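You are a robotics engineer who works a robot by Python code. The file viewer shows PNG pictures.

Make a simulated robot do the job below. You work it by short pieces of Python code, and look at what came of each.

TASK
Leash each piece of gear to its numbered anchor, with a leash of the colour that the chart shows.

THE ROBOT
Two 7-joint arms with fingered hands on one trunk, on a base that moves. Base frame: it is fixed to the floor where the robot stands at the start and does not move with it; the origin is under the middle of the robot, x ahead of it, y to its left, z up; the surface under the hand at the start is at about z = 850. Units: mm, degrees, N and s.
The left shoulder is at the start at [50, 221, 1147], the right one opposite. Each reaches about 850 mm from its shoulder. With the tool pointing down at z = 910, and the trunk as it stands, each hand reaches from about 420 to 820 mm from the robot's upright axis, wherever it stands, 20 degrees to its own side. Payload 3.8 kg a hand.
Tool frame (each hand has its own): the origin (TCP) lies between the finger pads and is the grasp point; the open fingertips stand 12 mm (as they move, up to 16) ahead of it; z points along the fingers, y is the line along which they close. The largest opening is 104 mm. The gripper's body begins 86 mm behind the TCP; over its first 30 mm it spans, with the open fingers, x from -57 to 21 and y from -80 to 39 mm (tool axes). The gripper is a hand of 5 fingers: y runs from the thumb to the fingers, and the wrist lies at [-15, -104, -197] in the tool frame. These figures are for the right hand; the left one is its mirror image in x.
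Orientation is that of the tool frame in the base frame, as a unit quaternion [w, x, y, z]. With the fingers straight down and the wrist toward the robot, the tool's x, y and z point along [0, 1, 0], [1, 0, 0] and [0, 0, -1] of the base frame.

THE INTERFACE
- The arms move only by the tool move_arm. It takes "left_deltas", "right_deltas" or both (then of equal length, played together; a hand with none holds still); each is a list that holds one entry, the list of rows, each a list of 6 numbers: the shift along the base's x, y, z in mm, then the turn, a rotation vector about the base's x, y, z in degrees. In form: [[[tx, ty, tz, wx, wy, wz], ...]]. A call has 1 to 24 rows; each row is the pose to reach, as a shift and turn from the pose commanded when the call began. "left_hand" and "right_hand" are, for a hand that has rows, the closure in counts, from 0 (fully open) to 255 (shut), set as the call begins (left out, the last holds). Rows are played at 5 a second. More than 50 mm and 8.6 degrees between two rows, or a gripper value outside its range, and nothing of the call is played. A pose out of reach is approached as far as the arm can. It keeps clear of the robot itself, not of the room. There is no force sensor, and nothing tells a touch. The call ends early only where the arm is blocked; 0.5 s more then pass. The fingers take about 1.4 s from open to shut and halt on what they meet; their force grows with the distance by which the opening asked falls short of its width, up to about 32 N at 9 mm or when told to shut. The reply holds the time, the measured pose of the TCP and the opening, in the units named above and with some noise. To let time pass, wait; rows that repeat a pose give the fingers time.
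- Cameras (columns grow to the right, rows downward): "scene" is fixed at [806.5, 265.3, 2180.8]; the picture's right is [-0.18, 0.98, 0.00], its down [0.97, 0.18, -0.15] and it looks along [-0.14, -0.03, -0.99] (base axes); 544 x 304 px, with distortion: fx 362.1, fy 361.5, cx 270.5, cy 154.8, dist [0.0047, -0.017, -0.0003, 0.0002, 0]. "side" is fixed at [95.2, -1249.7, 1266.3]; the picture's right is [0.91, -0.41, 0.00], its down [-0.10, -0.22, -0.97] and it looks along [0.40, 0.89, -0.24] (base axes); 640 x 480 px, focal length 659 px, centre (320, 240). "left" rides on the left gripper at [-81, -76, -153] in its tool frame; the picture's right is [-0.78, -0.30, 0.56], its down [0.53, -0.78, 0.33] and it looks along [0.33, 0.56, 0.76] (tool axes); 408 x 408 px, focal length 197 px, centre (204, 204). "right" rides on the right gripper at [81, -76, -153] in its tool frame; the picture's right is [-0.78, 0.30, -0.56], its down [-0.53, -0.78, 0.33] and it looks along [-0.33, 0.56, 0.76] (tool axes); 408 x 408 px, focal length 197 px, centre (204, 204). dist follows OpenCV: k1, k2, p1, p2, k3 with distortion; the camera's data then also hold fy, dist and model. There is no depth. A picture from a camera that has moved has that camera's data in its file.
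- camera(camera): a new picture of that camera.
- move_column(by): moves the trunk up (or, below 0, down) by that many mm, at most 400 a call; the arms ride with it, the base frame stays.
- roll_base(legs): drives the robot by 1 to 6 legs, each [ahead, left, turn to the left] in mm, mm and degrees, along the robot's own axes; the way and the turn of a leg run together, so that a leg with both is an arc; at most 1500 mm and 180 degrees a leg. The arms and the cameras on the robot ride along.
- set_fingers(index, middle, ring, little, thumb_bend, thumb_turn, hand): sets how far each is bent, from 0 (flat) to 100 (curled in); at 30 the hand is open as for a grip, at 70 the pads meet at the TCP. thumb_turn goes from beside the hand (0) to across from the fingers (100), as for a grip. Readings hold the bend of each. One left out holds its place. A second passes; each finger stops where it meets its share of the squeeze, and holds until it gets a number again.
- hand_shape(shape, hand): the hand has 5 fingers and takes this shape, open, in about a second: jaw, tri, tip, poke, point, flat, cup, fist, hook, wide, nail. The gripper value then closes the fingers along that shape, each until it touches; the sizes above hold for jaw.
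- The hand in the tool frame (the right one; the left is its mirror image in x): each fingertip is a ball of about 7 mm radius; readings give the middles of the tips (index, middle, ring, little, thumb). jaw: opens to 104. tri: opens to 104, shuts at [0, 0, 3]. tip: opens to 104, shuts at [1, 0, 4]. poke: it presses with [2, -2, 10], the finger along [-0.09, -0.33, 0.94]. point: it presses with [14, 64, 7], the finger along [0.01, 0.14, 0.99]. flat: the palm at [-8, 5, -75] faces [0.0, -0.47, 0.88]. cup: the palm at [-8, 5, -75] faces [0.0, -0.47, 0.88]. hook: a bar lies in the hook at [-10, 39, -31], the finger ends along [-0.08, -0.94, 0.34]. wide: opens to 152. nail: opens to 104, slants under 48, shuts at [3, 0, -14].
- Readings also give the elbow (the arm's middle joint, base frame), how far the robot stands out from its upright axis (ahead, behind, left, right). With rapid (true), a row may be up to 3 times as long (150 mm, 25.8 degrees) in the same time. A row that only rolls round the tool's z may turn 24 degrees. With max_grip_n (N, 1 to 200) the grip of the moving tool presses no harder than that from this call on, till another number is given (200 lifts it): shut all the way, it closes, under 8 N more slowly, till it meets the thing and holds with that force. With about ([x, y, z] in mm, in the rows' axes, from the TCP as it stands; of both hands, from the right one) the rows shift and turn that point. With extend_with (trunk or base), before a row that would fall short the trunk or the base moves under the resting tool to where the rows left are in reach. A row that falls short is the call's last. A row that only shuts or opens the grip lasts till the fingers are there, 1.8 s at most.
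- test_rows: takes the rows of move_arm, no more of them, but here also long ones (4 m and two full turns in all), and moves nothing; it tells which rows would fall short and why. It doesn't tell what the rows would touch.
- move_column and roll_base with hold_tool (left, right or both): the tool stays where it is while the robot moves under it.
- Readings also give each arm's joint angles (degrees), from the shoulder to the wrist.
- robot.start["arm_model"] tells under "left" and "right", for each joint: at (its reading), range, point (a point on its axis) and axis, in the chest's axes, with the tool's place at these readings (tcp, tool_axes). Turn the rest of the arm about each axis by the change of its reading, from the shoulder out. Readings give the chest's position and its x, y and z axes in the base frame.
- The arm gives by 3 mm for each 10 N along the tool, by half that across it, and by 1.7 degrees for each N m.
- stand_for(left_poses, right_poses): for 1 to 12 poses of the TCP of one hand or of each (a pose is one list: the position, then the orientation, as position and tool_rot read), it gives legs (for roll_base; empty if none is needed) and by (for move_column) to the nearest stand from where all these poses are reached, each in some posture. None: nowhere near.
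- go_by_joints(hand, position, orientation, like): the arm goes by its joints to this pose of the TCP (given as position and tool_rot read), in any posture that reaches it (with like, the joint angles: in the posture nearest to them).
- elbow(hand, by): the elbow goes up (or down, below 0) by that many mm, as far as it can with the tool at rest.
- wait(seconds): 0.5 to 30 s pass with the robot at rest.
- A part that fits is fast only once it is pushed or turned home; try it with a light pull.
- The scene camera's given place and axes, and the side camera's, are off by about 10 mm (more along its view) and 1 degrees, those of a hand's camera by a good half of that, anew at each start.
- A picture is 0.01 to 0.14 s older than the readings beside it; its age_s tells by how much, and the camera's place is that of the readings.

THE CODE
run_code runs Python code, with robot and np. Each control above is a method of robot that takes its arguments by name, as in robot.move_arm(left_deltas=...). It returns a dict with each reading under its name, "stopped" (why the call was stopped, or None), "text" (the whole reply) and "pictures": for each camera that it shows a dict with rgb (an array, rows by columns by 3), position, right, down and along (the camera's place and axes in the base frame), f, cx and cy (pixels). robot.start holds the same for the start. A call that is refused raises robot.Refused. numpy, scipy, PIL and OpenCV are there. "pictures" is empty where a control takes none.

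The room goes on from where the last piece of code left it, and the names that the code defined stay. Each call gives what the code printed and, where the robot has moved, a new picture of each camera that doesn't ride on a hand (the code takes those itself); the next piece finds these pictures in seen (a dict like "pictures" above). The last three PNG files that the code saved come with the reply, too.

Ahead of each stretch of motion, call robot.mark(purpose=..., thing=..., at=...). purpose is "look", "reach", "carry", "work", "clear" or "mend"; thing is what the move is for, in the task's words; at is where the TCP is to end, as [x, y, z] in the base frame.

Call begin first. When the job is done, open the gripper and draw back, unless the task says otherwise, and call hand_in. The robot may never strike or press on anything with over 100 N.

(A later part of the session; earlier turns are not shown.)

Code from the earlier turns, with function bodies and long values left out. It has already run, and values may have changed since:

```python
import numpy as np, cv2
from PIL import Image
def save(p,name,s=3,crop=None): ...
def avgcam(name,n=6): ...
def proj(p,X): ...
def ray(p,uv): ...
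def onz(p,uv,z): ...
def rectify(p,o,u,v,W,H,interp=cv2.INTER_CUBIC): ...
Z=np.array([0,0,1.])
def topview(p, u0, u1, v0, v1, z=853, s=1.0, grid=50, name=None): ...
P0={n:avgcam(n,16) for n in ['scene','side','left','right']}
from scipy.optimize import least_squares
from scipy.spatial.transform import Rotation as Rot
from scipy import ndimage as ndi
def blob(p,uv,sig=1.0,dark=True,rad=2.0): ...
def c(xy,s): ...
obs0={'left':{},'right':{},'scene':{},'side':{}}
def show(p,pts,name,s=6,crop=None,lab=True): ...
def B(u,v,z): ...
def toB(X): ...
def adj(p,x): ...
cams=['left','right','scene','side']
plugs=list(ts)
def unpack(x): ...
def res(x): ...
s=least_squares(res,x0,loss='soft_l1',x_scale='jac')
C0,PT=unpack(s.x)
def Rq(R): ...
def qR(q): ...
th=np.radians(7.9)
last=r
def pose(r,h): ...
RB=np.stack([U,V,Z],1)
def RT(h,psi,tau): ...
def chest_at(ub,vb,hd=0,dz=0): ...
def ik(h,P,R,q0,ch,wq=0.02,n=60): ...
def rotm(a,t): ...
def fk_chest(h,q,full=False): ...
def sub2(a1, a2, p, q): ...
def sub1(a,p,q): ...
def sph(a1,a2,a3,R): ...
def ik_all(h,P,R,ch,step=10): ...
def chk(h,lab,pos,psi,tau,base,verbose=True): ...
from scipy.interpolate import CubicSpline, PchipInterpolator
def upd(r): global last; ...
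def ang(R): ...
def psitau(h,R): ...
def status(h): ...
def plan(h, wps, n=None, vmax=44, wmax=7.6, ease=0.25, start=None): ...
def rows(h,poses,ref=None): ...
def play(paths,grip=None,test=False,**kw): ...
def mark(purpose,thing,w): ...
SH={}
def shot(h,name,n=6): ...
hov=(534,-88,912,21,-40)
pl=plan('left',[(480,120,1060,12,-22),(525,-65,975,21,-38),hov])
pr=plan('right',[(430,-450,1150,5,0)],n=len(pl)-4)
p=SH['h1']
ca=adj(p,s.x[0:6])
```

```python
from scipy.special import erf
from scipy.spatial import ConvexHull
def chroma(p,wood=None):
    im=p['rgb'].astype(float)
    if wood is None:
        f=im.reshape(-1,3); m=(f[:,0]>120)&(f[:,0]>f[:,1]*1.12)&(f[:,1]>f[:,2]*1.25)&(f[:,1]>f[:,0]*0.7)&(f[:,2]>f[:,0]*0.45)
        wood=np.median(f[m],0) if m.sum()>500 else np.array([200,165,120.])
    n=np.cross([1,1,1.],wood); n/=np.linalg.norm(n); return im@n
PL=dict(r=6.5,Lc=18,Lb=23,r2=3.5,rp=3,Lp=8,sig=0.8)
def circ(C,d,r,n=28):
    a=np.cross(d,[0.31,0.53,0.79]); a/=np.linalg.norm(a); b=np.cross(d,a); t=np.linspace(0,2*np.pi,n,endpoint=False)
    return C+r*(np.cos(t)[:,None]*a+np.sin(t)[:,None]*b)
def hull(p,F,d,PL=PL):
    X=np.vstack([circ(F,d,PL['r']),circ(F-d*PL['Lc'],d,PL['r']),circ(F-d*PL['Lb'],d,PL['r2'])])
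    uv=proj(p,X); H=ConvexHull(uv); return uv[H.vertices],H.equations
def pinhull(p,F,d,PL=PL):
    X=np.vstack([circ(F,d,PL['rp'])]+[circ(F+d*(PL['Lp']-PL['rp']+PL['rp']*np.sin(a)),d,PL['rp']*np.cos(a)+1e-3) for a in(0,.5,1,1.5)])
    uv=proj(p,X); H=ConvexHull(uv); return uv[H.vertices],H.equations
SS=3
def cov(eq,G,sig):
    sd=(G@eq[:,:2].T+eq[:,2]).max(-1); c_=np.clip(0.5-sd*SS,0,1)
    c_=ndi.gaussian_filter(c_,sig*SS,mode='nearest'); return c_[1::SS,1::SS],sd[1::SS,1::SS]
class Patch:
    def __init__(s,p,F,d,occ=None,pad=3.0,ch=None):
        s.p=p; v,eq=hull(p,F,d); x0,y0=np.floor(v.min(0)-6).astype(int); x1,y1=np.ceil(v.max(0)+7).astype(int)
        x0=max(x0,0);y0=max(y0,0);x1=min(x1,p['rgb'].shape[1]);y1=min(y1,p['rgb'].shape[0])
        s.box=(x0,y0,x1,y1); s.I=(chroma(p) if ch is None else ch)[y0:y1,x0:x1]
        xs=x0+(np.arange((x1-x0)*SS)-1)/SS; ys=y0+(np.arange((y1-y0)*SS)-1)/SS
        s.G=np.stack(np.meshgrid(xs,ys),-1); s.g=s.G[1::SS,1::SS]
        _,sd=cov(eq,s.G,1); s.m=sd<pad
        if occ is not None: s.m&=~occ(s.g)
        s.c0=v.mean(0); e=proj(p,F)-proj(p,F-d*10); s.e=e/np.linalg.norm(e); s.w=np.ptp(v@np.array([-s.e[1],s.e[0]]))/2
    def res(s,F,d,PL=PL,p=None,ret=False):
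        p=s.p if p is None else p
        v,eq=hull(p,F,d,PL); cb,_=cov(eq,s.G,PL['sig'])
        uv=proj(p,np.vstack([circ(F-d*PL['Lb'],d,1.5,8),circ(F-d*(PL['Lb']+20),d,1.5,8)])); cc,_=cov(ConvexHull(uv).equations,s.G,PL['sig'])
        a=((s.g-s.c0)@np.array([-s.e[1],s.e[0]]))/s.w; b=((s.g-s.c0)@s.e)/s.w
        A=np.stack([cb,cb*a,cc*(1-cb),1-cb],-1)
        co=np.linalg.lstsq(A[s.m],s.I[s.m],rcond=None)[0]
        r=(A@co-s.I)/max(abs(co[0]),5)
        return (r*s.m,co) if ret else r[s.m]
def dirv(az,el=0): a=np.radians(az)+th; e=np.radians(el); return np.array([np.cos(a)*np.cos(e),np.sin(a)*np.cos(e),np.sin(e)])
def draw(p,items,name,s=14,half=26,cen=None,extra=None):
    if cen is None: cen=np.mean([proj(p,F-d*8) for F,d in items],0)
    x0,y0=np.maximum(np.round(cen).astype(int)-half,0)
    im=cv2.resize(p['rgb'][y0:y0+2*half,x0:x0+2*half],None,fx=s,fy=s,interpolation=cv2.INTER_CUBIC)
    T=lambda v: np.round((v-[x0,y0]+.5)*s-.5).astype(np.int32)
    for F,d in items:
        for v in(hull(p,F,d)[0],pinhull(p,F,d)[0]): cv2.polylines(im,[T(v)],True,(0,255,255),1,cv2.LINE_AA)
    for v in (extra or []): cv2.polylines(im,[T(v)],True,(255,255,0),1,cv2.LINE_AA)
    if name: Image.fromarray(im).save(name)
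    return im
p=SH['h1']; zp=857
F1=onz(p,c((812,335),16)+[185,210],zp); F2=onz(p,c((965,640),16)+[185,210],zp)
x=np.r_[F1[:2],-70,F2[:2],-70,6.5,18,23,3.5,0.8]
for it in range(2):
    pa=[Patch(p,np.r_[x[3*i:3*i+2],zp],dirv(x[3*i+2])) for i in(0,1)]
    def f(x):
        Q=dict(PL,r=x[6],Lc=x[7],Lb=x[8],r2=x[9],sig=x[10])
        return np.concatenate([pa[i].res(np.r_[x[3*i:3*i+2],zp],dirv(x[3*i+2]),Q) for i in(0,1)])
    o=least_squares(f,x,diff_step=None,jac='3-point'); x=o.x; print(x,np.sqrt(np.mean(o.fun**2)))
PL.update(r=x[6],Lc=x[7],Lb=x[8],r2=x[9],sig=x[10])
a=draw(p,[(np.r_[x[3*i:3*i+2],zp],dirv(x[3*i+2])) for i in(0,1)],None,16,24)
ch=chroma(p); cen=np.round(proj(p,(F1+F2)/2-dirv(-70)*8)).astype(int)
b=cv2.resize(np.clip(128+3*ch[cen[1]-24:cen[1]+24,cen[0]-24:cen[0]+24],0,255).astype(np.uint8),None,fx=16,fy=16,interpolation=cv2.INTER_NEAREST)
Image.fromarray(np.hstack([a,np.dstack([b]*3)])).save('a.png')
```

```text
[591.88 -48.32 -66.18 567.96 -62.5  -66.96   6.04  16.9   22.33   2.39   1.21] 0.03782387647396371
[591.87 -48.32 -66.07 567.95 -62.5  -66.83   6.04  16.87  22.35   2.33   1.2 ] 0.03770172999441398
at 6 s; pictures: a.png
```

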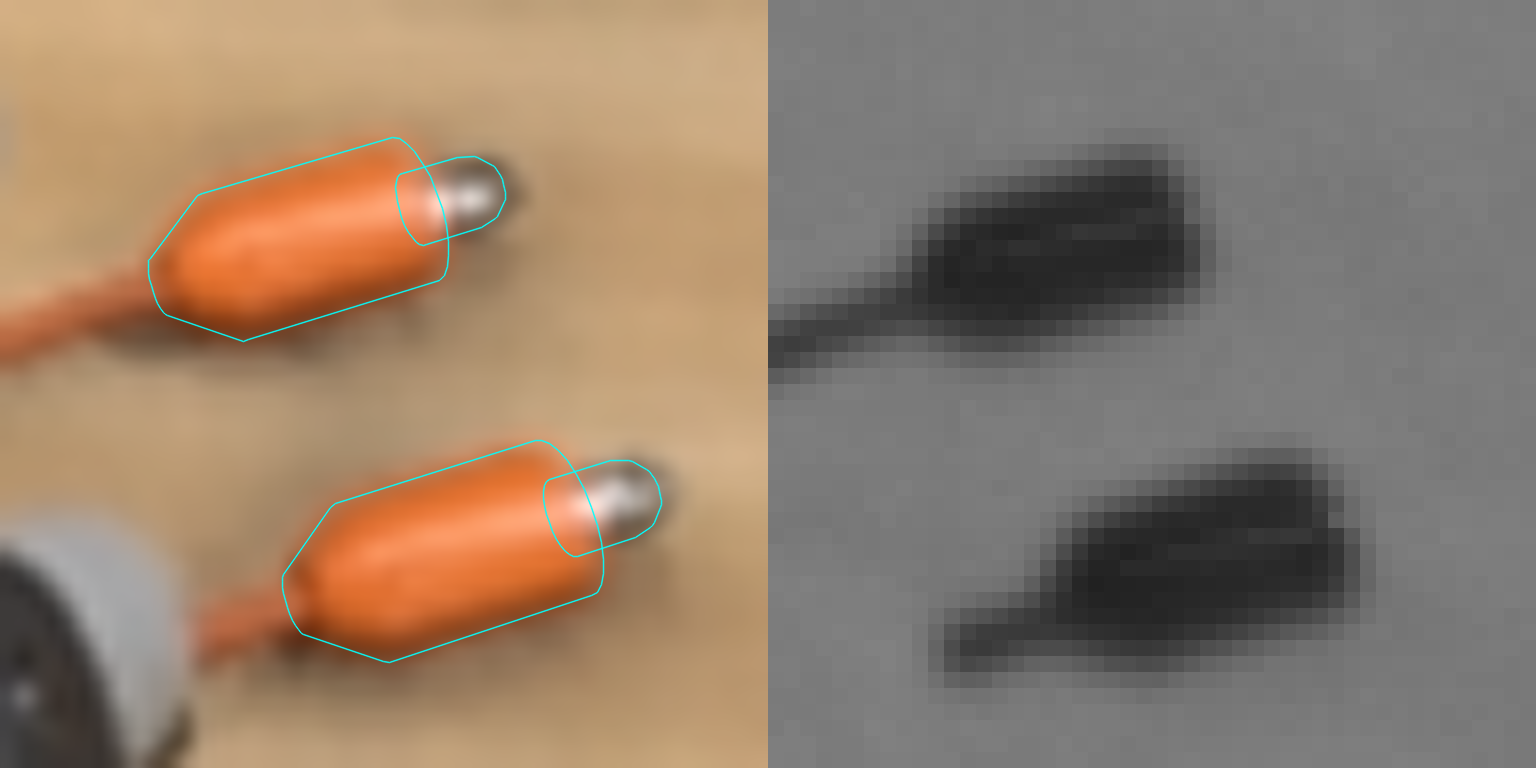

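```python
PL.update(r=6.0,Lc=17,Lb=22.3,r2=2.4,rp=3,Lp=9,sig=1.2)
AZ=dict(oA=-67,oB=-99,rA=156,bA=152,yA=-95,bB=22,gB=109,yB=78,rB=8,gA=-57)
HE={'left':np.zeros(6),'right':np.zeros(6),'scene':np.zeros(6),'side':np.zeros(6)}
def cal(p,he=None,dx=None):
    he=HE[p['hand']] if he is None else he
    if dx is None: dx=p.get('dx',np.zeros(6))
    M=np.stack([p['right'],p['down'],p['along']],1); u_,_,v_=np.linalg.svd(M); M=u_@v_
    q=dict(p); q['position']=p['position']+M@he[:3]+dx[:3]
    M=Rot.from_rotvec(np.radians(dx[3:])).as_matrix()@M@Rot.from_rotvec(np.radians(he[3:6])).as_matrix()
    q['right'],q['down'],q['along']=M.T
    return q
for i,n_ in enumerate(cams):
    M=np.stack([P0[n_][k] for k in('right','down','along')],1); HE[n_]=np.r_[M.T@s.x[6*i:6*i+3],M.T@s.x[6*i+3:6*i+6]]
SGN=dict(o=-1,r=-1,b=-1,g=1,y=1)
def fitplug(p,C,az,col,search=4,occ=None,ch=None,fixaz=False):
    # C: middle of the cylinder part; stays on its height
    if ch is None: ch=chroma(p)
    z=C[2]; uv=proj(p,C)
    if search:
        sc=p['f']/np.linalg.norm(C-p['position']); g=ndi.gaussian_filter(ch*SGN[col],max(0.7,4*sc))
        yy,xx=np.mgrid[:g.shape[0],:g.shape[1]]; g[(xx-uv[0])**2+(yy-uv[1])**2>search**2]=-99
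        i=np.argmax(g); C=onz(p,(xx.flat[i],yy.flat[i]),z)
    x=np.r_[C[:2],az]
    for it in range(2):
        pa=Patch(p,np.r_[x[:2],z]+9*dirv(x[2]),dirv(x[2]),occ,pad=2.5,ch=ch)
        o=least_squares(lambda y: np.r_[pa.res(np.r_[y[:2],z]+9*dirv(y[2]),dirv(y[2])),(y[2]-az)*(1 if fixaz else 0.002)],x,jac='3-point',x_scale=[1,1,3],max_nfev=25); x=o.x
    return np.r_[x[:2],z],x[2],np.sqrt(np.mean(o.fun**2))
OBS={k:{} for k in SH}
for n_ in cams:
    for k,v in obs0[n_].items():
        if k[1].isdigit(): OBS['s0_'+n_][k]=(v,0.3 if n_!='side' else 0.5)
vis={'s0_left':'rA1 rA2 oB1 oB2 bA1 bA2 yA1 yA2','s0_right':'oA1 oA2 rA1 rA2 oB1 oB2 bA1 bA2 bB1 bB2 gB1 gB2 yB1 yB2','s0_scene':' '.join(plugs),'s0_side':'oA1 oA2 bB1 bB2 yB1 yB2',
     'h1':'oA1 oA2 rA1 rA2 oB1 oB2 bA1 bA2 yA1 yA2 bB2 gB1 gB2 rB1 rB2','h1r':'oA1 oA2 rA1 rA2 oB1 oB2 bB1 bB2 gB1 gB2 rB1 rB2 yB1 yB2'}
man={'h1':dict(oA1=(686,698),oA2=(714,756),rA1=(452,378),rA2=(486,391),oB1=(439,313),oB2=(423,330),bA1=(224,300),bA2=(253,311),yA1=(77,238),yA2=(49,253),bB2=(760,313),gB1=(899,343),gB2=(920,361),rB1=(1097,374),rB2=(1130,374)),
 'h1r':dict(oA1=(67,359),oA2=(48,391),rA1=(131,98),rA2=(150,127),oB1=(178,51),oB2=(146,52),bB1=(409,232),bB2=(435,247),gB1=(505,331),gB2=(500,347),rB1=(600,434),rB2=(621,448),yB1=(516,806),yB2=(493,836))}
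PT['gA2']=PT['gA1']+28*dirv(-147)
tiles=[]
for sn,ks in vis.items():
    p=cal(SH[sn]); ch=chroma(p); out=[]
    for k in ks.split():
        uv=c(man[sn][k],3) if sn in man else obs0[sn[3:]][k]
        C,az,e=fitplug(p,onz(p,uv,PT[k][2]),AZ[k[:2]],k[0],0,ch=ch,fixaz=True)
        d=np.linalg.norm(proj(p,C)-uv); out.append('%s %.2f %.1f'%(k,e,d))
        if e<0.13 and d<2: OBS[sn][k]=(proj(p,C),0.3)
    print(sn,out)
for k,v,sg in [('g10',(330,380),1.3),('g9',(229,394),1.3),('g8',(96,349),1.3),('a8',(17,641),1.8),('n1',(589,484),1.3),('n2',(746,520),1.3),('n3',(1039,766),2),('n4',(1128,747),2),('p1',(1161,979),2.5)]: OBS['h1'][k]=(blob(SH['h1'],c(v,3),sg),0.3 if k[0] in 'agp' else 0.6)
for k,v,sg in [('p1',(171,589),1.2),('p2',(244,613),1.2),('p3',(287,662),1.2),('p4',(351,682),1.2)]: OBS['h1r'][k]=(blob(SH['h1r'],c(v,3),sg),0.3)
for k,v,sg in [('p3',(537,822),1.2),('p4',(574,813),1.2)]: OBS['s0_right'][k]=(blob(SH['s0_right'],c(v,2.5),sg),0.3)
for k,v in [('p2',(447,353)),('p3',(417,343)),('p4',(384,351))]: OBS['s0_scene'][k]=(blob(SH['s0_scene'],c(v,3),0.6,True,1.2),0.4)
for k,v in [('p1',(668,974)),('p2',(737,995)),('p3',(763,1026)),('p4',(837,1050))]: OBS['s0_side'][k]=(c(v,4)+[130,60],0.5)
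for k in('n1','n2','n3','n4'): OBS['h1'].pop(k)
for k in('p1','p2','p3','p4'): PT[k]=onz(cal(SH['h1r']),OBS['h1r'][k][0],872)
TR=np.r_[s.x[24:40]]; ZP=857.
def traypts(t):
    e1=np.array([np.cos(t[2]),np.sin(t[2]),0]); e2=np.array([-e1[1],e1[0],0]); pts={}
    for k in range(1,11):
        a=np.array([t[0],t[1],0])+e2*t[3]*(5.5-k)
        pts['a%d'%k]=a+Z*t[5]; pts['g%d'%k]=a+e1*t[4]+Z*t[5+k]
    return pts
from scipy.sparse import lil_matrix
def BA(sp=0.5,sr=0.08,verbose=True):
    global TR,ZP
    shots=[k for k in OBS if OBS[k]]; hs=[k for k in shots if SH[k]['hand'] in('left','right')]
    names=sorted({k for sn in shots for k in OBS[sn]})
    pl=[k for k in names if k[0] in 'orbgy' and not k[1].isdigit()]; fr=[k for k in names if k[0] in 'pn']
    x0=np.r_[np.concatenate([HE[n] for n in cams]),TR,ZP,np.concatenate([PT[k][:2] for k in pl]),np.concatenate([PT[k] for k in fr]),np.concatenate([SH[k].get('dx',np.zeros(6)) for k in hs])]
    i1=41; i2=i1+2*len(pl); i3=i2+3*len(fr)
    def un(x):
        pts=traypts(x[24:40])
        for i,k in enumerate(pl): pts[k]=np.r_[x[i1+2*i:i1+2*i+2],x[40]]
        for i,k in enumerate(fr): pts[k]=x[i2+3*i:i2+3*i+3]
        return pts
    def f(x,det=False):
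        pts=un(x); r=[]; D={}
        for sn in shots:
            p=SH[sn]; j=cams.index(p['hand']); dx=x[i3+6*hs.index(sn):][:6] if sn in hs else np.zeros(6)
            q=cal(p,x[6*j:6*j+6],dx); ks=list(OBS[sn])
            X=np.array([pts[k] if k in pts else tipw(p,k) for k in ks])
            e=proj(q,X)-np.array([OBS[sn][k][0] for k in ks]); D[sn]=dict(zip(ks,e))
            r.append((e/np.array([OBS[sn][k][1] for k in ks])[:,None]).ravel())
            if sn in hs: r.append(dx/np.r_[[sp]*3,[sr]*3]/p.get('loose',1))
        for j,n in enumerate(cams): r.append(x[6*j:6*j+6]/(np.r_[[4]*3,[.5]*3] if j<2 else np.r_[10,10,20,1,1,1]))
        return D if det else np.concatenate(r)
    o=least_squares(f,x0,loss='soft_l1',x_scale='jac',max_nfev=40); x=o.x
    for j,n in enumerate(cams): HE[n]=x[6*j:6*j+6].copy()
    TR=x[24:40].copy(); ZP=x[40]; PT.update(un(x))
    for i,k in enumerate(hs): SH[k]['dx']=x[i3+6*i:i3+6*i+6].copy()
    sd=np.sqrt(np.diag(np.linalg.pinv(o.jac.T@o.jac)))
    if verbose:
        for j,n in enumerate(cams): print(n,HE[n],'+-',sd[6*j:6*j+6])
        print('tray',toB(np.r_[TR[:2],0])[:2],np.degrees(TR[2]).round(2),TR[3:],'sd',sd[24:30],'ZP %.2f +- %.2f'%(ZP,sd[40]),'rms',np.sqrt(np.mean(o.fun**2)))
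        D=f(x,True)
        for sn in shots: print(sn,SH[sn].get('dx'),'rms %.2f'%np.sqrt(np.mean(np.square(list(D[sn].values())))),{k:v.round(1).tolist() for k,v in D[sn].items() if np.abs(v).max()>0.7})
def tipw(p,k): return p['tips'][k]
BA()
```

```text
s0_left ['rA1 0.10 1.3', 'rA2 0.11 1.0', 'oB1 0.29 1.6', 'oB2 0.20 1.6', 'bA1 0.04 1.1', 'bA2 0.08 2.1', 'yA1 0.31 1.7', 'yA2 0.24 1.4']
s0_right ['oA1 0.03 0.3', 'oA2 0.03 0.3', 'rA1 0.09 1.3', 'rA2 0.08 1.1', 'oB1 0.04 0.7', 'oB2 0.04 0.5', 'bA1 0.06 0.3', 'bA2 0.08 0.5', 'bB1 0.04 0.5', 'bB2 0.04 0.2', 'gB1 0.08 0.5', 'gB2 0.04 1.2', 'yB1 0.07 1.9', 'yB2 0.07 1.9']
s0_scene ['oA1 0.02 0.3', 'oA2 0.03 0.6', 'rA1 0.02 0.6', 'rA2 0.02 0.4', 'oB1 0.02 0.6', 'oB2 0.02 0.7', 'bA1 0.04 0.1', 'bA2 0.05 0.5', 'yA1 0.02 0.3', 'yA2 0.02 0.7', 'bB1 0.06 0.5', 'bB2 0.04 0.4', 'gB1 0.02 0.5', 'gB2 0.03 1.1', 'yB1 0.03 0.2', 'yB2 0.04 0.5', 'rB1 0.01 0.3', 'rB2 0.01 0.1', 'gA1 0.03 0.8', 'gA2 0.02 0.4']
s0_side ['oA1 0.31 4.0', 'oA2 0.00 10.1', 'bB1 0.08 0.5', 'bB2 0.09 0.3', 'yB1 0.08 0.6', 'yB2 0.08 0.3']
h1 ['oA1 0.04 0.3', 'oA2 0.04 0.7', 'rA1 0.16 1.9', 'rA2 0.07 3.0', 'oB1 0.31 1.9', 'oB2 0.00 8.9', 'bA1 0.24 2.2', 'bA2 0.20 1.4', 'yA1 0.38 2.5', 'yA2 0.06 3.3', 'bB2 0.09 0.3', 'gB1 0.32 1.6', 'gB2 0.06 2.8', 'rB1 0.09 0.4', 'rB2 0.24 1.8']
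h1r ['oA1 0.05 1.0', 'oA2 0.05 0.5', 'rA1 0.17 1.6', 'rA2 0.07 0.4', 'oB1 0.09 1.0', 'oB2 0.06 0.4', 'bB1 0.04 0.6', 'bB2 0.04 0.6', 'gB1 0.38 1.2', 'gB2 0.18 1.4', 'rB1 0.03 0.5', 'rB2 0.03 0.4', 'yB1 0.07 0.3', 'yB2 0.05 0.1']
left [-0.28  0.85 -2.44  0.17 -0.05  0.39] +- [1.94 2.34 3.49 0.16 0.12 0.14]
right [1.76 3.89 5.61 0.37 0.14 0.16] +- [2.26 2.57 3.14 0.12 0.13 0.13]
scene [ -4.67  -2.55 -11.67   0.71   0.56   0.36] +- [4.47 6.04 3.46 0.25 0.2  0.14]
side [ 1.36  1.77 -2.18 -0.13 -0.37  0.16] +- [4.22 2.92 5.71 0.08 0.14 0.13]
tray [562.18 259.11] 7.78 [ 48.13 110.18 879.27 934.64 916.64 929.45 905.22 933.25 910.82 926.4  935.53 919.52 931.62] sd [3.12 2.24 0.   0.16 0.45 3.02] ZP 856.10 +- 2.92 rms 0.8041686153347811
s0_scene None rms 0.21 {'oB1': [0.3, -0.7]}
s0_side None rms 0.19 {}
s0_left [ 0.14  0.08 -0.16  0.01  0.02 -0.02] rms 0.29 {'rA2': [1.4, -0.3]}
s0_right [-0.11  0.09  0.04  0.01 -0.02  0.05] rms 0.47 {'gB1': [0.1, -0.7], 'yB1': [0.1, -1.9], 'yB2': [-1.3, 1.2]}
h1 [-0.18 -0.04  0.2  -0.   -0.01  0.02] rms 0.13 {}
h1r [ 0.14 -0.12 -0.07 -0.01  0.   -0.05] rms 0.14 {}
at 6 s; pictures: none, as the robot has not moved
```

```python
for sn,k in[('s0_left','rA2'),('s0_right','yB1'),('s0_right','yB2')]: OBS[sn].pop(k)
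MOUNT={}
for h,sx in(('left',-1),('right',1)):
    al=np.array([-0.3352*sx,0.556,0.7606]); al/=np.linalg.norm(al)
    ri=np.array([-0.7752,0.2955*sx,-0.558*sx]); ri-=al*(al@ri); ri/=np.linalg.norm(ri)
    MOUNT[h]=(np.array([81*sx,-76,-152.6]),np.stack([ri,np.cross(al,ri),al],1))
def toolpose_cam(p):
    # tool pose implied by the camera's own pose data
    t,M=MOUNT[p['hand']]; Mc=np.stack([p['right'],p['down'],p['along']],1); R=Mc@M.T
    return p['position']-R@t,R
def ballout(p,C,r=7):
    d=C-p['position']; d/=np.linalg.norm(d); return proj(p,circ(C,d,r))
ims=[]
for sn in('h1','s0_left','h1r'):
    p=SH[sn]; h=p['hand']; P,R=toolpose_cam(p); P2,R2=pose(p['read'],h)
    Pf,Rf=fk_chest(h,p['read'][h+'_joint angles']); cRr=np.array(p['read']['chest axes']).T; Pf=np.array(p['read']['chest position'])+cRr@Pf; Rf=cRr@Rf
    print(sn,'cam-read',P-P2,np.degrees(Rot.from_matrix(R@R2.T).as_rotvec()),'fk-read',Pf-P2,np.degrees(Rot.from_matrix(Rf@R2.T).as_rotvec()))
    q=cal(p,dx=np.zeros(6)); T=[P+R@np.array(p['read'][h+'_fingertips'][i]) for i in(0,4)]
    ims.append(np.vstack([draw(q,[],None,14,16,proj(q,t),[ballout(q,t)]) for t in T]))
Image.fromarray(np.hstack(ims)).save('a.png')
```

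```text
h1 cam-read [-0.62  0.29 -2.12] [-0.08  0.07 -0.07] fk-read [0.07 0.39 0.05] [0.03 0.04 0.04]
s0_left cam-read [-1.71  0.51 -1.73] [0.03 0.14 0.12] fk-read [ 0.99  0.21 -0.38] [ 0.   -0.07  0.11]
h1r cam-read [-0.81  0.92  0.94] [ 0.03 -0.07 -0.02] fk-read [-0.17  0.27  0.52] [ 0.   -0.16  0.01]
at 6 s; pictures: a.png
```

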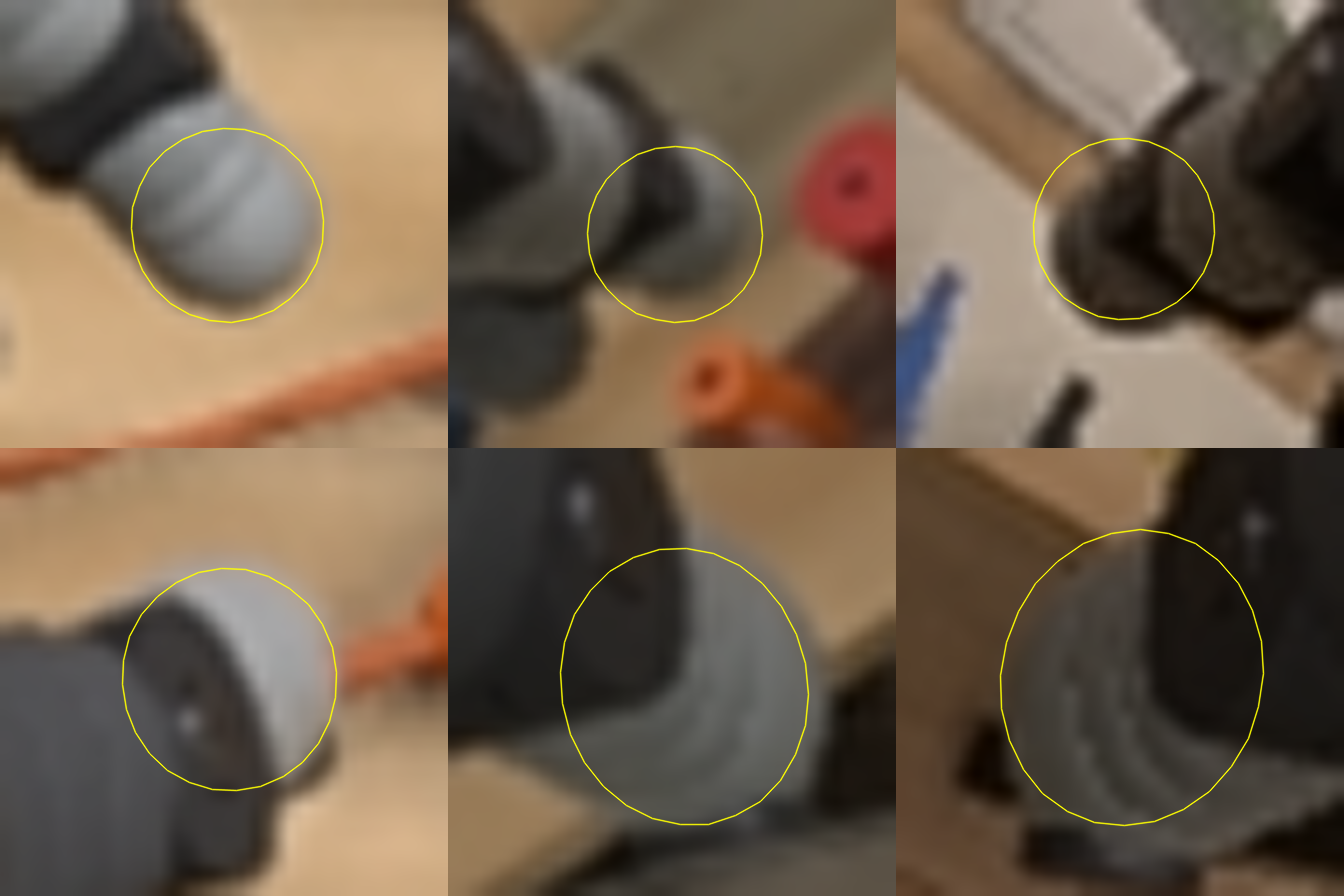

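```python
def addtips(sn,offs,sg=0.7):
    p=SH[sn]; h=p['hand']; P,R=toolpose_cam(p); q=cal(p,dx=np.zeros(6)); p['tips']={}
    for k,i,o_ in zip(('ti','tt'),(0,4),offs):
        if o_ is None: continue
        X=P+R@np.array(p['read'][h+'_fingertips'][i]); p['tips'][k]=X; OBS[sn][k]=(proj(q,X)+o_,sg)
addtips('h1',[(-.15,-.7),(0,-.3)]); addtips('s0_left',[(-.7,-1.2),(.35,-.1)]); addtips('h1r',[(.8,1.3),(.5,.5)])
BA()
q=cal(SH['h1']); Cs={}
for k in('oA1','oA2'):
    C,az,e=fitplug(q,PT[k],AZ['oA'],'o'); Cs[k]=(C,az); print(k,toB(C),az,e)
Pc,Rc=toolpose_cam(SH['h1']); Pr,Rr=pose(last,'left'); off=Pr-(Pc+SH['h1']['dx'][:3]); print('read - cam',off)
C,az=Cs['oA2']; psi=az+90; R=RT('left',psi,-40)
PINCH=np.array([-0.3,-0.5,3.5])
tgt=C-1.5*dirv(az)+Z*1.2-R@PINCH+off-R[:,1]*1.5
print(toB(tgt),psi)
w=tuple(toB(tgt-R[:,2]*20))+(psi,-40)
mark('reach','orange leash',tuple(toB(tgt)))
play({'left':plan('left',[w],n=4)},grip={'left':212}); status('left')
p=shot('left','h2'); save(p,'a.png',12,(170,195,260,285))
save(avgcam('side',6),'b.png',12,(235,240,325,305))
```

```text
left [-0.27  1.56 -1.28  0.17 -0.06  0.36] +- [0.61 0.84 1.27 0.15 0.11 0.1 ]
right [0.92 3.58 6.05 0.34 0.19 0.12] +- [0.73 0.81 1.19 0.11 0.11 0.1 ]
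scene [ -4.45  -1.84 -11.86   0.71   0.57   0.37] +- [4.35 5.61 2.28 0.24 0.18 0.09]
side [ 1.1   1.8  -2.86 -0.17 -0.35  0.11] +- [2.47 2.31 4.14 0.08 0.1  0.12]
tray [562.5  259.79] 7.8 [ 48.19 110.35 877.54 932.7  914.79 927.65 903.41 931.52 909.09 924.72 933.96 917.93 930.05] sd [0.9  0.81 0.   0.11 0.36 1.62] ZP 855.00 +- 1.58 rms 0.5641774950929279
s0_scene None rms 0.22 {'rA1': [-0.7, 0.0], 'oB1': [0.2, -0.8]}
s0_side None rms 0.20 {}
s0_left [ 0.1   0.07 -0.29  0.01  0.04 -0.01] rms 0.18 {}
s0_right [-0.14  0.08  0.04  0.01 -0.01  0.05] rms 0.19 {'gB1': [0.1, -0.7]}
h1 [-0.17  0.05  0.27  0.01 -0.03  0.03] rms 0.15 {}
h1r [ 0.17 -0.1  -0.08 -0.01  0.   -0.05] rms 0.25 {'ti': [-0.3, -1.2]}
oA1 [ 575.93 -120.65  855.  ] -66.59495934220222 0.037166141096719583
oA2 [ 550.02 -131.35  855.  ] -67.21924071392021 0.042066913665366926
read - cam [ 0.79 -0.34  1.85]
[ 548.29 -128.51  860.54] 22.780759286079785
left t 7.5 pos [ 543.3 -115.9  875.1] psi,tau,roll [ 22.8 -40.1  -0.2] w 17.1 tips [-0.2, 15.8, 3.4] [0.1, -17.7, 2.3] el [280. 271. 941.] q [ 48.  22. -59. 108.   4. -76. 109.]
h2 cam in tool [ -80.7  -77.8 -153.2] [0.3336, 0.5558, 0.7614]
at 7 s; pictures: scene, side, a.png, b.png
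```

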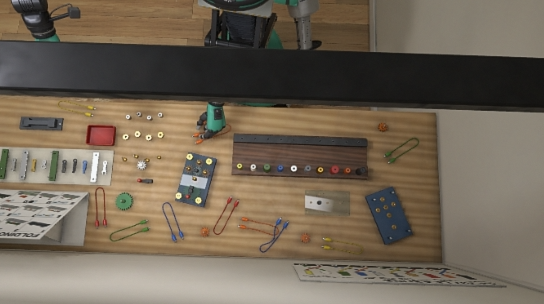

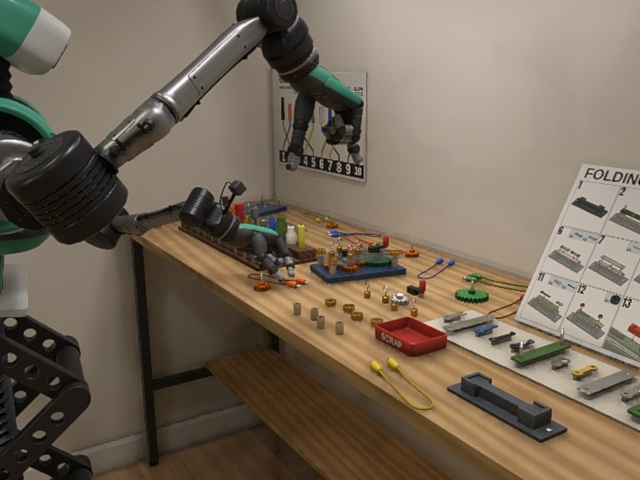

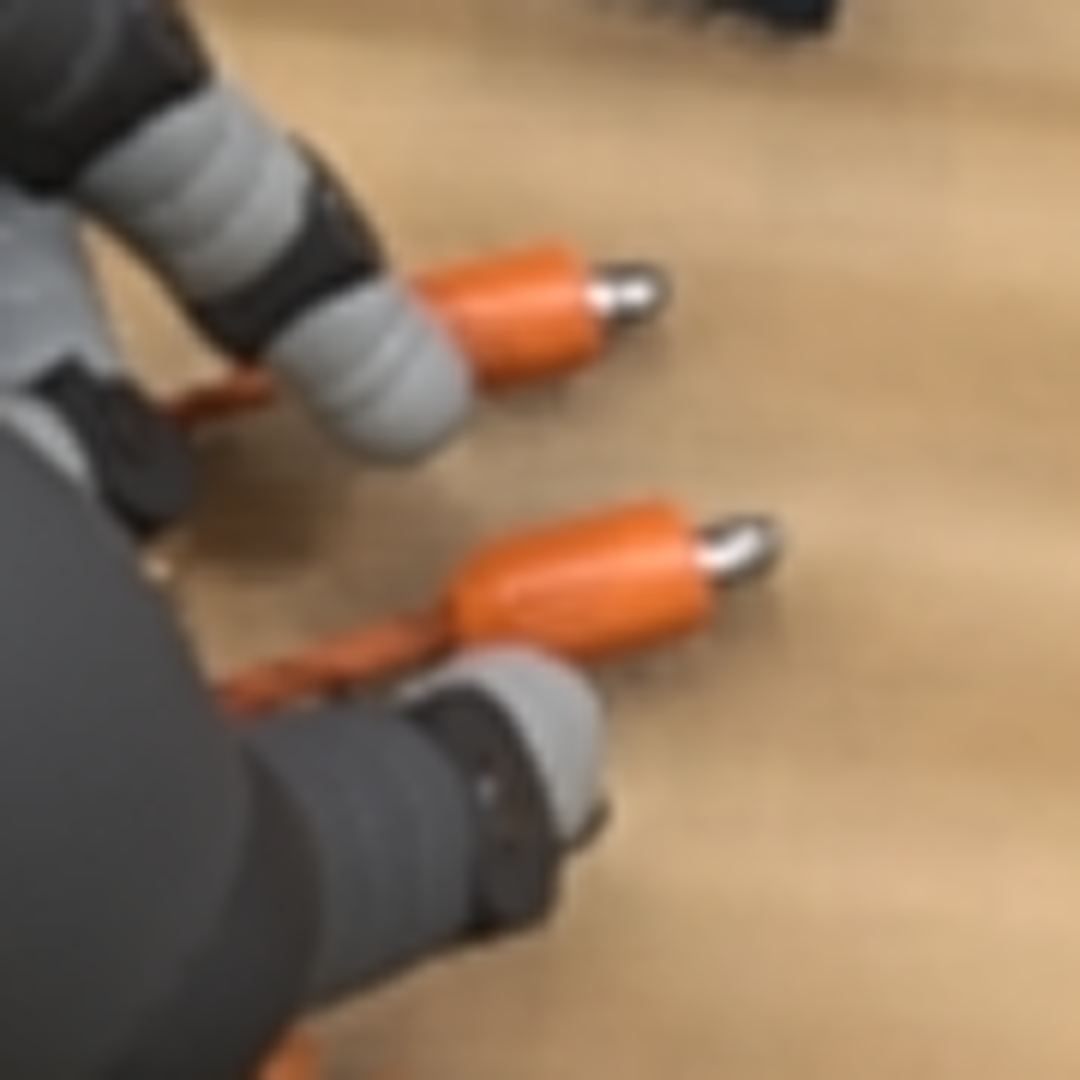

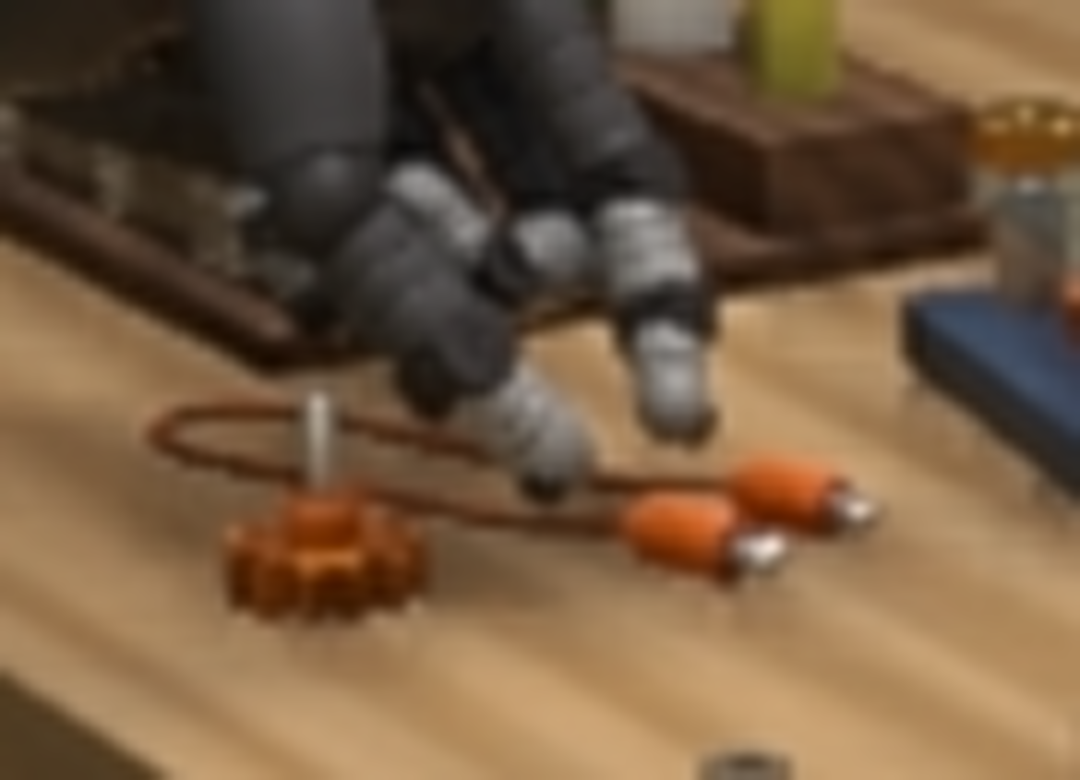

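```python
def track(pa,pb,X,half=9,nrm=Z):
    # where the patch round world point X (on a level plane) of picture pa lies in picture pb
    ua=proj(pa,X); ub=proj(pb,X); S=4
    gx,gy=np.meshgrid(np.arange(-half*S,half*S+1)/S,np.arange(-half*S,half*S+1)/S)
    d=pb['right']*((ub[0]+gx-pb['cx'])/pb['f'])[...,None]+pb['down']*((ub[1]+gy-pb['cy'])/pb['f'])[...,None]+pb['along']
    W=pb['position']+d*(((X-pb['position'])@nrm)/(d@nrm))[...,None]
    uv=proj(pa,W).astype(np.float32); T=cv2.remap(pa['rgb'].astype(np.float32),uv[...,0],uv[...,1],cv2.INTER_CUBIC)
    gx,gy=np.meshgrid(np.arange(-(half+4)*S,(half+4)*S+1)/S,np.arange(-(half+4)*S,(half+4)*S+1)/S)
    I=cv2.remap(pb['rgb'].astype(np.float32),(ub[0]+gx).astype(np.float32),(ub[1]+gy).astype(np.float32),cv2.INTER_CUBIC)
    m=cv2.matchTemplate(I,T,cv2.TM_CCOEFF_NORMED); j,i=np.unravel_index(m.argmax(),m.shape)
    if 0<i<m.shape[1]-1 and 0<j<m.shape[0]-1:
        di=(m[j,i-1]-m[j,i+1])/2/(m[j,i-1]-2*m[j,i]+m[j,i+1]); dj=(m[j-1,i]-m[j+1,i])/2/(m[j-1,i]-2*m[j,i]+m[j+1,i])
    else: di=dj=0
    return ua,ub+(np.array([i+di,j+dj])-4*S)/S,m.max()
pa=cal(SH['h1']); pb=cal(SH['h2']); OBS['h2']={}
ft={'n1':((589,490),895),'n2':((746,526),895),'n3':((1034,768),858),'n4':((1121,751),858),'n5':((657,910),858),'n6':((969,608),858),'n7':((1062,570),860),'n8':((1058,432),858),'n9':((623,316),858),'n10':((154,265),858),'n11':((752,615),856),'n12':((656,338),895),'n13':((1132,622),858),'n14':((1040,472),880)}
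for k,(uv,z) in ft.items():
    X=onz(pa,c(uv,3),z); ua,ub,sc=track(pa,pb,X); print(k,(ub-proj(pb,X)).round(2),round(sc,3),end='; ')
    if sc>0.9 and 10<ub.min() and ub.max()<398: OBS['h1'][k]=(ua,0.2); OBS['h2'][k]=(ub,0.2); PT[k]=X
for k in('g8','g9','g10','p1'):
    uv=proj(pb,PT[k])
    if 5<uv.min() and uv.max()<403: OBS['h2'][k]=(blob(SH['h2'],uv,1.4 if k!='p1' else 2.8,True,3),0.25)
def occ_tips(q,tips,r=(7.5,8.5)):
    polys=[ConvexHull(ballout(q,t,r_)).equations for t,r_ in zip(tips,r)]
    return lambda g: np.any([(g@e[:,:2].T+e[:,2]).max(-1)<1.0 for e in polys],0)
def tipsw(p):
    P,R=toolpose_cam(p); return [P+p.get('dx',np.zeros(6))[:3]+R@np.array(p['read'][p['hand']+'_fingertips'][i]) for i in(0,4)]
C,az,e=fitplug(pb,PT['oA2'],-67,'o',0,occ_tips(pb,tipsw(SH['h2']))); print('\n',toB(C),az,e)
OBS['h2']['oA2']=(proj(pb,C),0.15); OBS['h1']['oA2']=(OBS['h1']['oA2'][0],0.15)
SH['h2']['loose']=5
BA()
for sn in('h1','h2'):
    P,R=toolpose_cam(SH[sn]); P2,R2=pose(SH[sn]['read'],'left'); print(sn,'read-cam',P2-P)
```

```text
n1 [-0.14 -0.36] 0.854; n2 [-0.12 -0.5 ] 0.88; n3 [0.98 0.31] 0.968; n4 [1.16 0.25] 0.967; n5 [-3.64  0.5 ] 0.883; n6 [0.48 0.04] 0.951; n7 [ 0.57 -0.1 ] 0.958; n8 [ 0.45 -0.59] 0.9; n9 [-0.15  0.15] 0.792; n10 [-0.4   0.33] 0.915; n11 [0.31 0.31] 0.981; n12 [ 0.37 -0.35] 0.78; n13 [0.77 0.01] 0.971; n14 [0.31 1.22] 0.896; 
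 [ 549.55 -132.19  855.  ] -67.4832960214551 0.043871340645368836
left [-0.36  1.48 -1.31  0.16 -0.04  0.35] +- [0.6  0.83 1.28 0.15 0.11 0.1 ]
right [0.91 3.6  6.04 0.34 0.2  0.11] +- [0.73 0.8  1.19 0.11 0.11 0.1 ]
scene [ -4.42  -2.16 -11.76   0.71   0.57   0.36] +- [4.33 5.61 2.28 0.24 0.18 0.09]
side [ 1.33  1.82 -2.93 -0.17 -0.36  0.12] +- [2.46 2.31 4.15 0.08 0.1  0.12]
tray [562.38 259.7 ] 7.81 [ 48.18 110.32 877.62 932.81 914.86 927.73 903.49 931.6  909.16 924.79 933.99 918.02 930.19] sd [0.89 0.8  0.   0.1  0.35 1.63] ZP 855.00 +- 1.58 rms 0.5362309522993839
s0_scene None rms 0.22 {'rA1': [-0.7, 0.0], 'oB1': [0.2, -0.8]}
s0_side None rms 0.20 {}
s0_left [ 0.08  0.06 -0.29  0.01  0.04 -0.02] rms 0.18 {}
s0_right [-0.14  0.08  0.05  0.01 -0.01  0.05] rms 0.19 {'gB1': [0.0, -0.7]}
h1 [-0.2   0.02  0.3   0.01 -0.02  0.04] rms 0.12 {}
h1r [ 0.17 -0.1  -0.09 -0.01  0.   -0.05] rms 0.26 {'ti': [-0.3, -1.2]}
h2 [ 0.63  1.23 -0.71 -0.06 -0.04 -0.14] rms 0.03 {}
h1 read-cam [ 0.62 -0.29  2.12]
h2 read-cam [ 1.74  0.72 -0.37]
at 7 s; pictures: none, as the robot has not moved
```

```python
def fuse(p):
    if p.get('fused') or p['hand'] not in MOUNT: return p
    h=p['hand']; Pc,Rc=toolpose_cam(p); Pr,Rr=pose(p['read'],h)
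    P=0.7*Pr+0.3*Pc; R=Rot.from_rotvec(0.5*Rot.from_matrix(Rc@Rr.T).as_rotvec()).as_matrix()@Rr
    t,M=MOUNT[h]; p['raw']={k:p[k] for k in('position','right','down','along')}
    p['position']=P+R@t; p['right'],p['down'],p['along']=(R@M).T; p['fused']=True; p['dx']=np.zeros(6)
    if 'tips' in p:
        for k,i in(('ti',0),('tt',4)):
            if k in p['tips']: p['tips'][k]=P+R@np.array(p['read'][h+'_fingertips'][i])
    return p
for k in SH: fuse(SH[k])
SH['h2']['loose']=1
def shot(h,name,n=6):
    p=avgcam(h,n); p['hand']=h; p['read']={k:v for k,v in last.items() if k not in('pictures','text')}
    SH[name]=fuse(p); return p
def toolw(p):
    # tool pose in the map, by the picture's own correction
    P,R=toolpose_cam(p); dx=p.get('dx',np.zeros(6)); t,M=MOUNT[p['hand']]
    R2=Rot.from_rotvec(np.radians(dx[3:])).as_matrix()@R
    return p['position']+dx[:3]-R2@t,R2
def tipsw(p):
    P,R=toolw(p); return [P+R@np.array(p['read'][p['hand']+'_fingertips'][i]) for i in(0,4)]
def tipw(p,k,dx=None): return p['tips'][k]
BA(0.6,0.07)
pb=cal(SH['h2']); C,az,e=fitplug(pb,PT['oA2'],-67,'o',0,occ_tips(pb,tipsw(SH['h2']))); print(toB(C),az,e)
Pw,Rw=toolw(SH['h2']); Pr,Rr=pose(last,'left'); off=Pr-Pw; print(off)
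psi=az+90; R=RT('left',psi,-40); PINCH=np.array([-0.2,0,3.2])
tgt=C-2.5*dirv(az)+Z*2.2-R@PINCH+off-R[:,1]*1.5; print(toB(tgt))
w=tuple(toB(tgt))+(psi,-40); w0=tuple(toB(tgt-R[:,2]*5))+(psi,-40)
play({'left':plan('left',[w0,w],n=4)}); status('left')
p=shot('left','h3'); save(p,'a.png',12,(170,195,260,285))
save(avgcam('side',6),'b.png',12,(235,240,325,305))
```

```text
left [-0.55  1.06 -1.29  0.03  0.05  0.39] +- [0.59 0.77 1.27 0.14 0.1  0.09]
right [1.2  3.29 5.86 0.39 0.23 0.16] +- [0.77 0.82 1.19 0.11 0.11 0.09]
scene [ -5.99  -2.16 -12.31   0.69   0.61   0.37] +- [4.4  5.58 2.24 0.24 0.18 0.09]
side [ 1.7   1.06 -2.83 -0.16 -0.36  0.17] +- [2.4  2.29 4.11 0.08 0.1  0.11]
tray [562.92 259.16] 7.78 [ 48.16 110.28 878.78 933.99 915.95 928.81 904.56 932.67 910.21 925.84 934.98 919.01 931.16] sd [0.85 0.77 0.   0.1  0.34 1.56] ZP 855.69 +- 1.55 rms 0.5330739631122503
s0_scene None rms 0.21 {'rA1': [-0.7, 0.1], 'oB1': [0.2, -0.8]}
s0_side None rms 0.19 {}
s0_left [ 0.1   0.13 -0.41  0.02  0.04 -0.  ] rms 0.17 {}
s0_right [ 0.14 -0.07 -0.04 -0.02 -0.01  0.04] rms 0.19 {'gB1': [0.0, -0.7]}
h1 [-0.06 -0.03 -0.08  0.02  0.    0.07] rms 0.11 {}
h1r [-0.13 -0.03 -0.02  0.02  0.01 -0.04] rms 0.22 {'ti': [-0.5, -0.8]}
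h2 [-0.12  0.09  0.61 -0.02 -0.03 -0.04] rms 0.04 {}
[ 550.61 -131.92  855.69] -67.61843584922816 0.0439328041354235
[ 0.54  0.24 -0.77]
[ 548.   -127.98  859.45]
left t 8.7 pos [ 547.7 -126.9  863. ] psi,tau,roll [ 22.1 -40.1   0. ] w 17.5 tips [-0.2, 15.8, 3.4] [0.1, -17.7, 2.3] el [283. 267. 942.] q [ 49.  21. -61. 104.   4. -73. 110.]
at 9 s; pictures: scene, side, a.png, b.png
```

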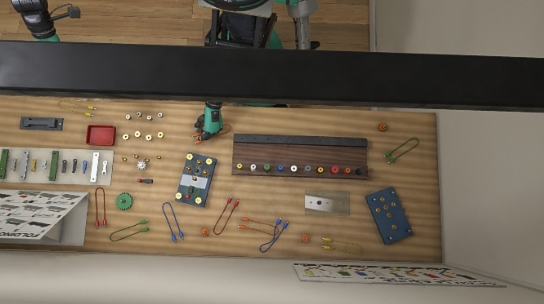

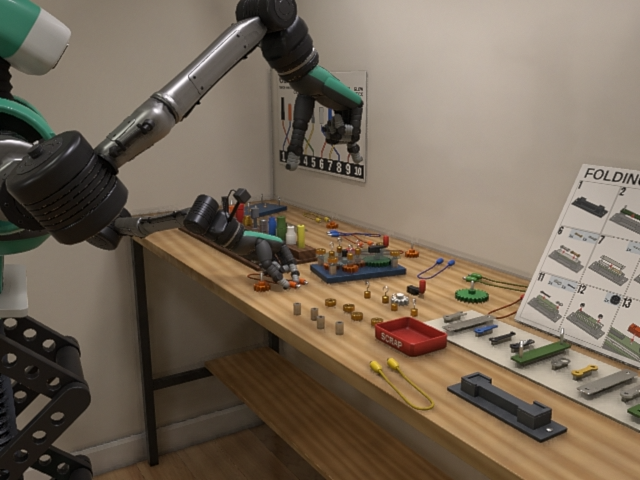

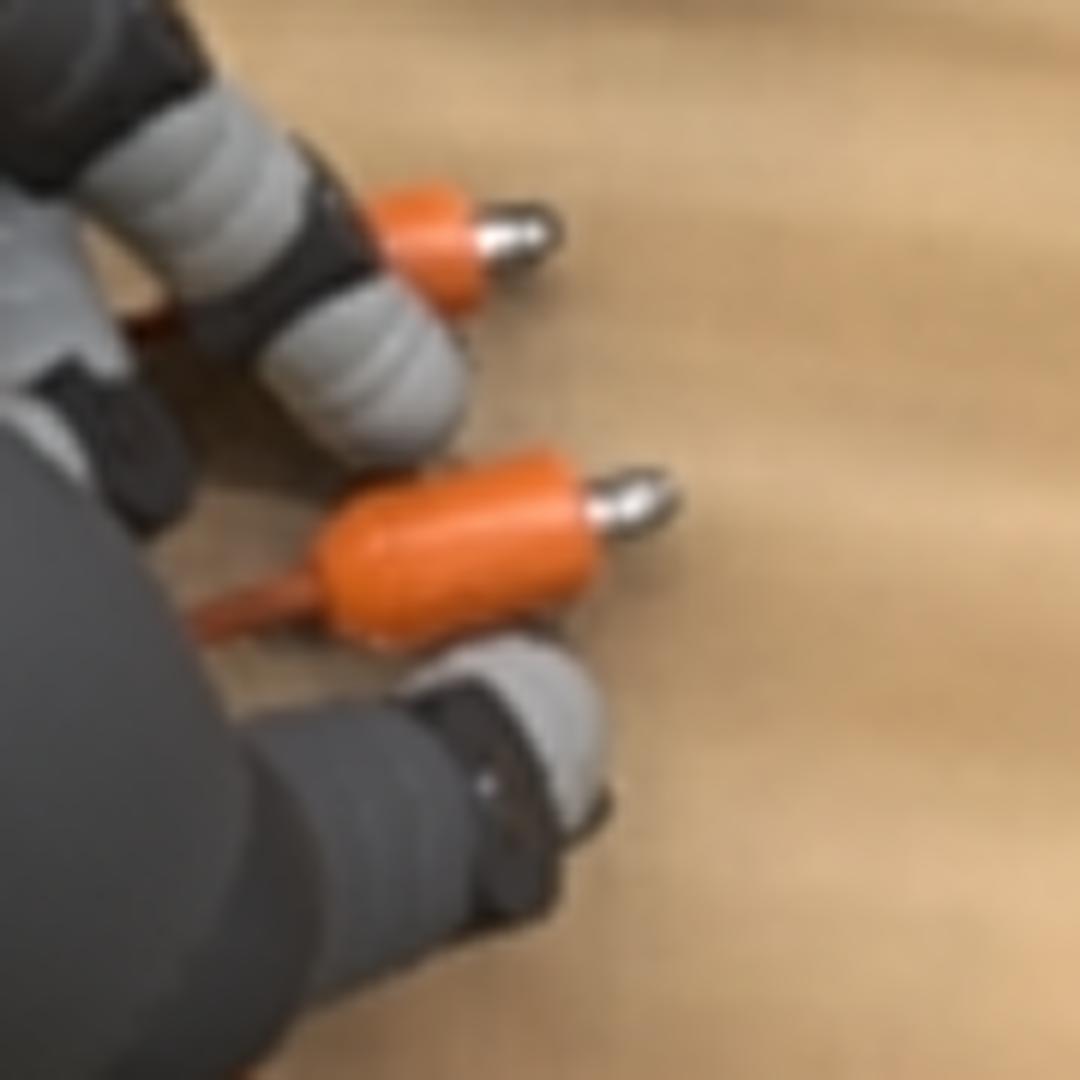

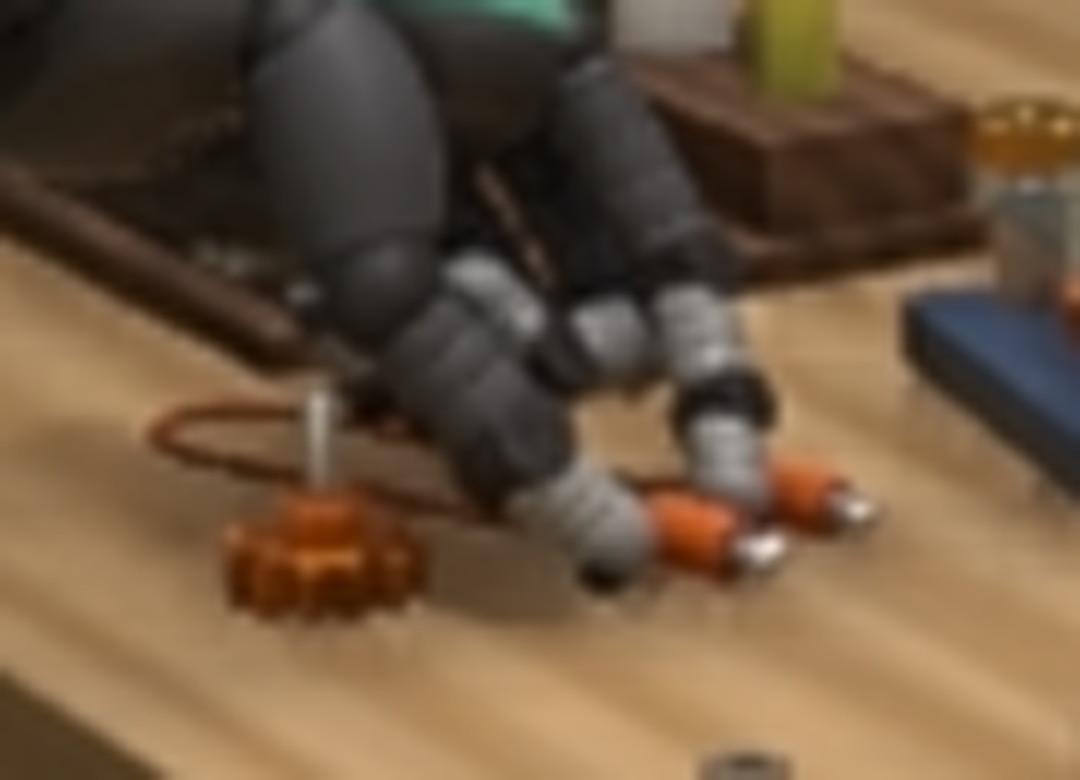

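```python
def link(sa,sb,keys,thr=0.88,sg=0.2):
    pa=cal(SH[sa]); pb=cal(SH[sb]); OBS.setdefault(sb,{})
    for k in keys:
        if k not in OBS[sa]: continue
        X=onz(pa,OBS[sa][k][0],PT[k][2]); uv=proj(pb,X)
        if not(12<uv.min() and uv.max()<396): continue
        ua,ub,sc=track(pa,pb,X)
        if sc>thr: OBS[sb][k]=(ub,sg)
link('h2','h3',[k for k in OBS['h2'] if k[0] in 'npg'])
pb=cal(SH['h3']); C,az,e=fitplug(pb,PT['oA2'],-67,'o',0,occ_tips(pb,tipsw(SH['h3']))); OBS['h3']['oA2']=(proj(pb,C),0.15); print(list(OBS['h3']))
BA(0.6,0.07)
pb=cal(SH['h3']); C,az,e=fitplug(pb,PT['oA2'],-67,'o',0,occ_tips(pb,tipsw(SH['h3']))); print(toB(C),az,e)
Pw,Rw=toolw(SH['h3']); print('tool',toB(Pw),'tips',toB(np.array(tipsw(SH['h3']))),'plug in tool',Rw.T@(C-Pw))
print(last['left_fingertips'],last['left_bend'],last['chest position'])
S3=cal(dict(avgcam('side',8),hand='side'))
a=draw(S3,[(C+9*dirv(az),dirv(az))],None,20,20,extra=[ballout(S3,t) for t in tipsw(SH['h3'])])
b=draw(pb,[(C+9*dirv(az),dirv(az))],None,16,25,extra=[ballout(pb,t) for t in tipsw(SH['h3'])])
Image.fromarray(np.hstack([a,b])).save('a.png')
```

```text
['n3', 'n4', 'n6', 'n7', 'n10', 'n11', 'n13', 'g9', 'p1', 'oA2']
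left [-0.56  1.2  -1.24  0.04  0.06  0.37] +- [0.56 0.73 1.26 0.13 0.1  0.09]
right [1.24 3.21 5.65 0.39 0.23 0.16] +- [0.77 0.8  1.17 0.1  0.11 0.09]
scene [ -5.65  -2.36 -11.98   0.69   0.6    0.37] +- [4.37 5.56 2.21 0.24 0.18 0.09]
side [ 1.55  0.81 -2.37 -0.16 -0.36  0.16] +- [2.36 2.27 4.06 0.08 0.09 0.11]
tray [562.82 259.06] 7.79 [ 48.14 110.22 879.05 934.23 916.17 929.04 904.81 932.91 910.47 926.09 935.23 919.39 931.46] sd [0.82 0.75 0.   0.1  0.34 1.53] ZP 856.04 +- 1.51 rms 0.5222442979076745
s0_scene None rms 0.21 {'rA1': [-0.7, 0.1], 'oB1': [0.2, -0.8]}
s0_side None rms 0.19 {}
s0_left [ 0.14  0.09 -0.35  0.02  0.03 -0.01] rms 0.17 {}
s0_right [ 0.13 -0.1  -0.04 -0.03 -0.01  0.04] rms 0.19 {'gB1': [0.0, -0.7]}
h1 [-0.09  0.03  0.21  0.03 -0.    0.06] rms 0.12 {}
h1r [-0.12 -0.01 -0.02  0.03  0.01 -0.04] rms 0.21 {'ti': [-0.5, -0.7]}
h2 [-0.18  0.15  0.95 -0.01 -0.05 -0.04] rms 0.04 {}
h3 [ 0.05 -0.14 -0.56 -0.03  0.02  0.01] rms 0.03 {}
[ 550.43 -131.73  856.04] -67.14302467908642 0.05201126428330486
tool [ 547.14 -127.42  862.41] tips [[ 562.66 -123.65  859.93]
 [ 531.27 -135.39  860.61]] plug in tool [0.11 1.43 8.24]
[[-0.2, 15.8, 3.4], [8.9, -3.8, -47.2], [25.6, -7.2, -55.2], [36.8, -7.7, -62.1], [0.1, -17.7, 2.3]] [63.0, 93.0, 95.0, 96.0, 63.0, 100.0] [10.9, -0.0, 1151.9]
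at 9 s; pictures: a.png
```

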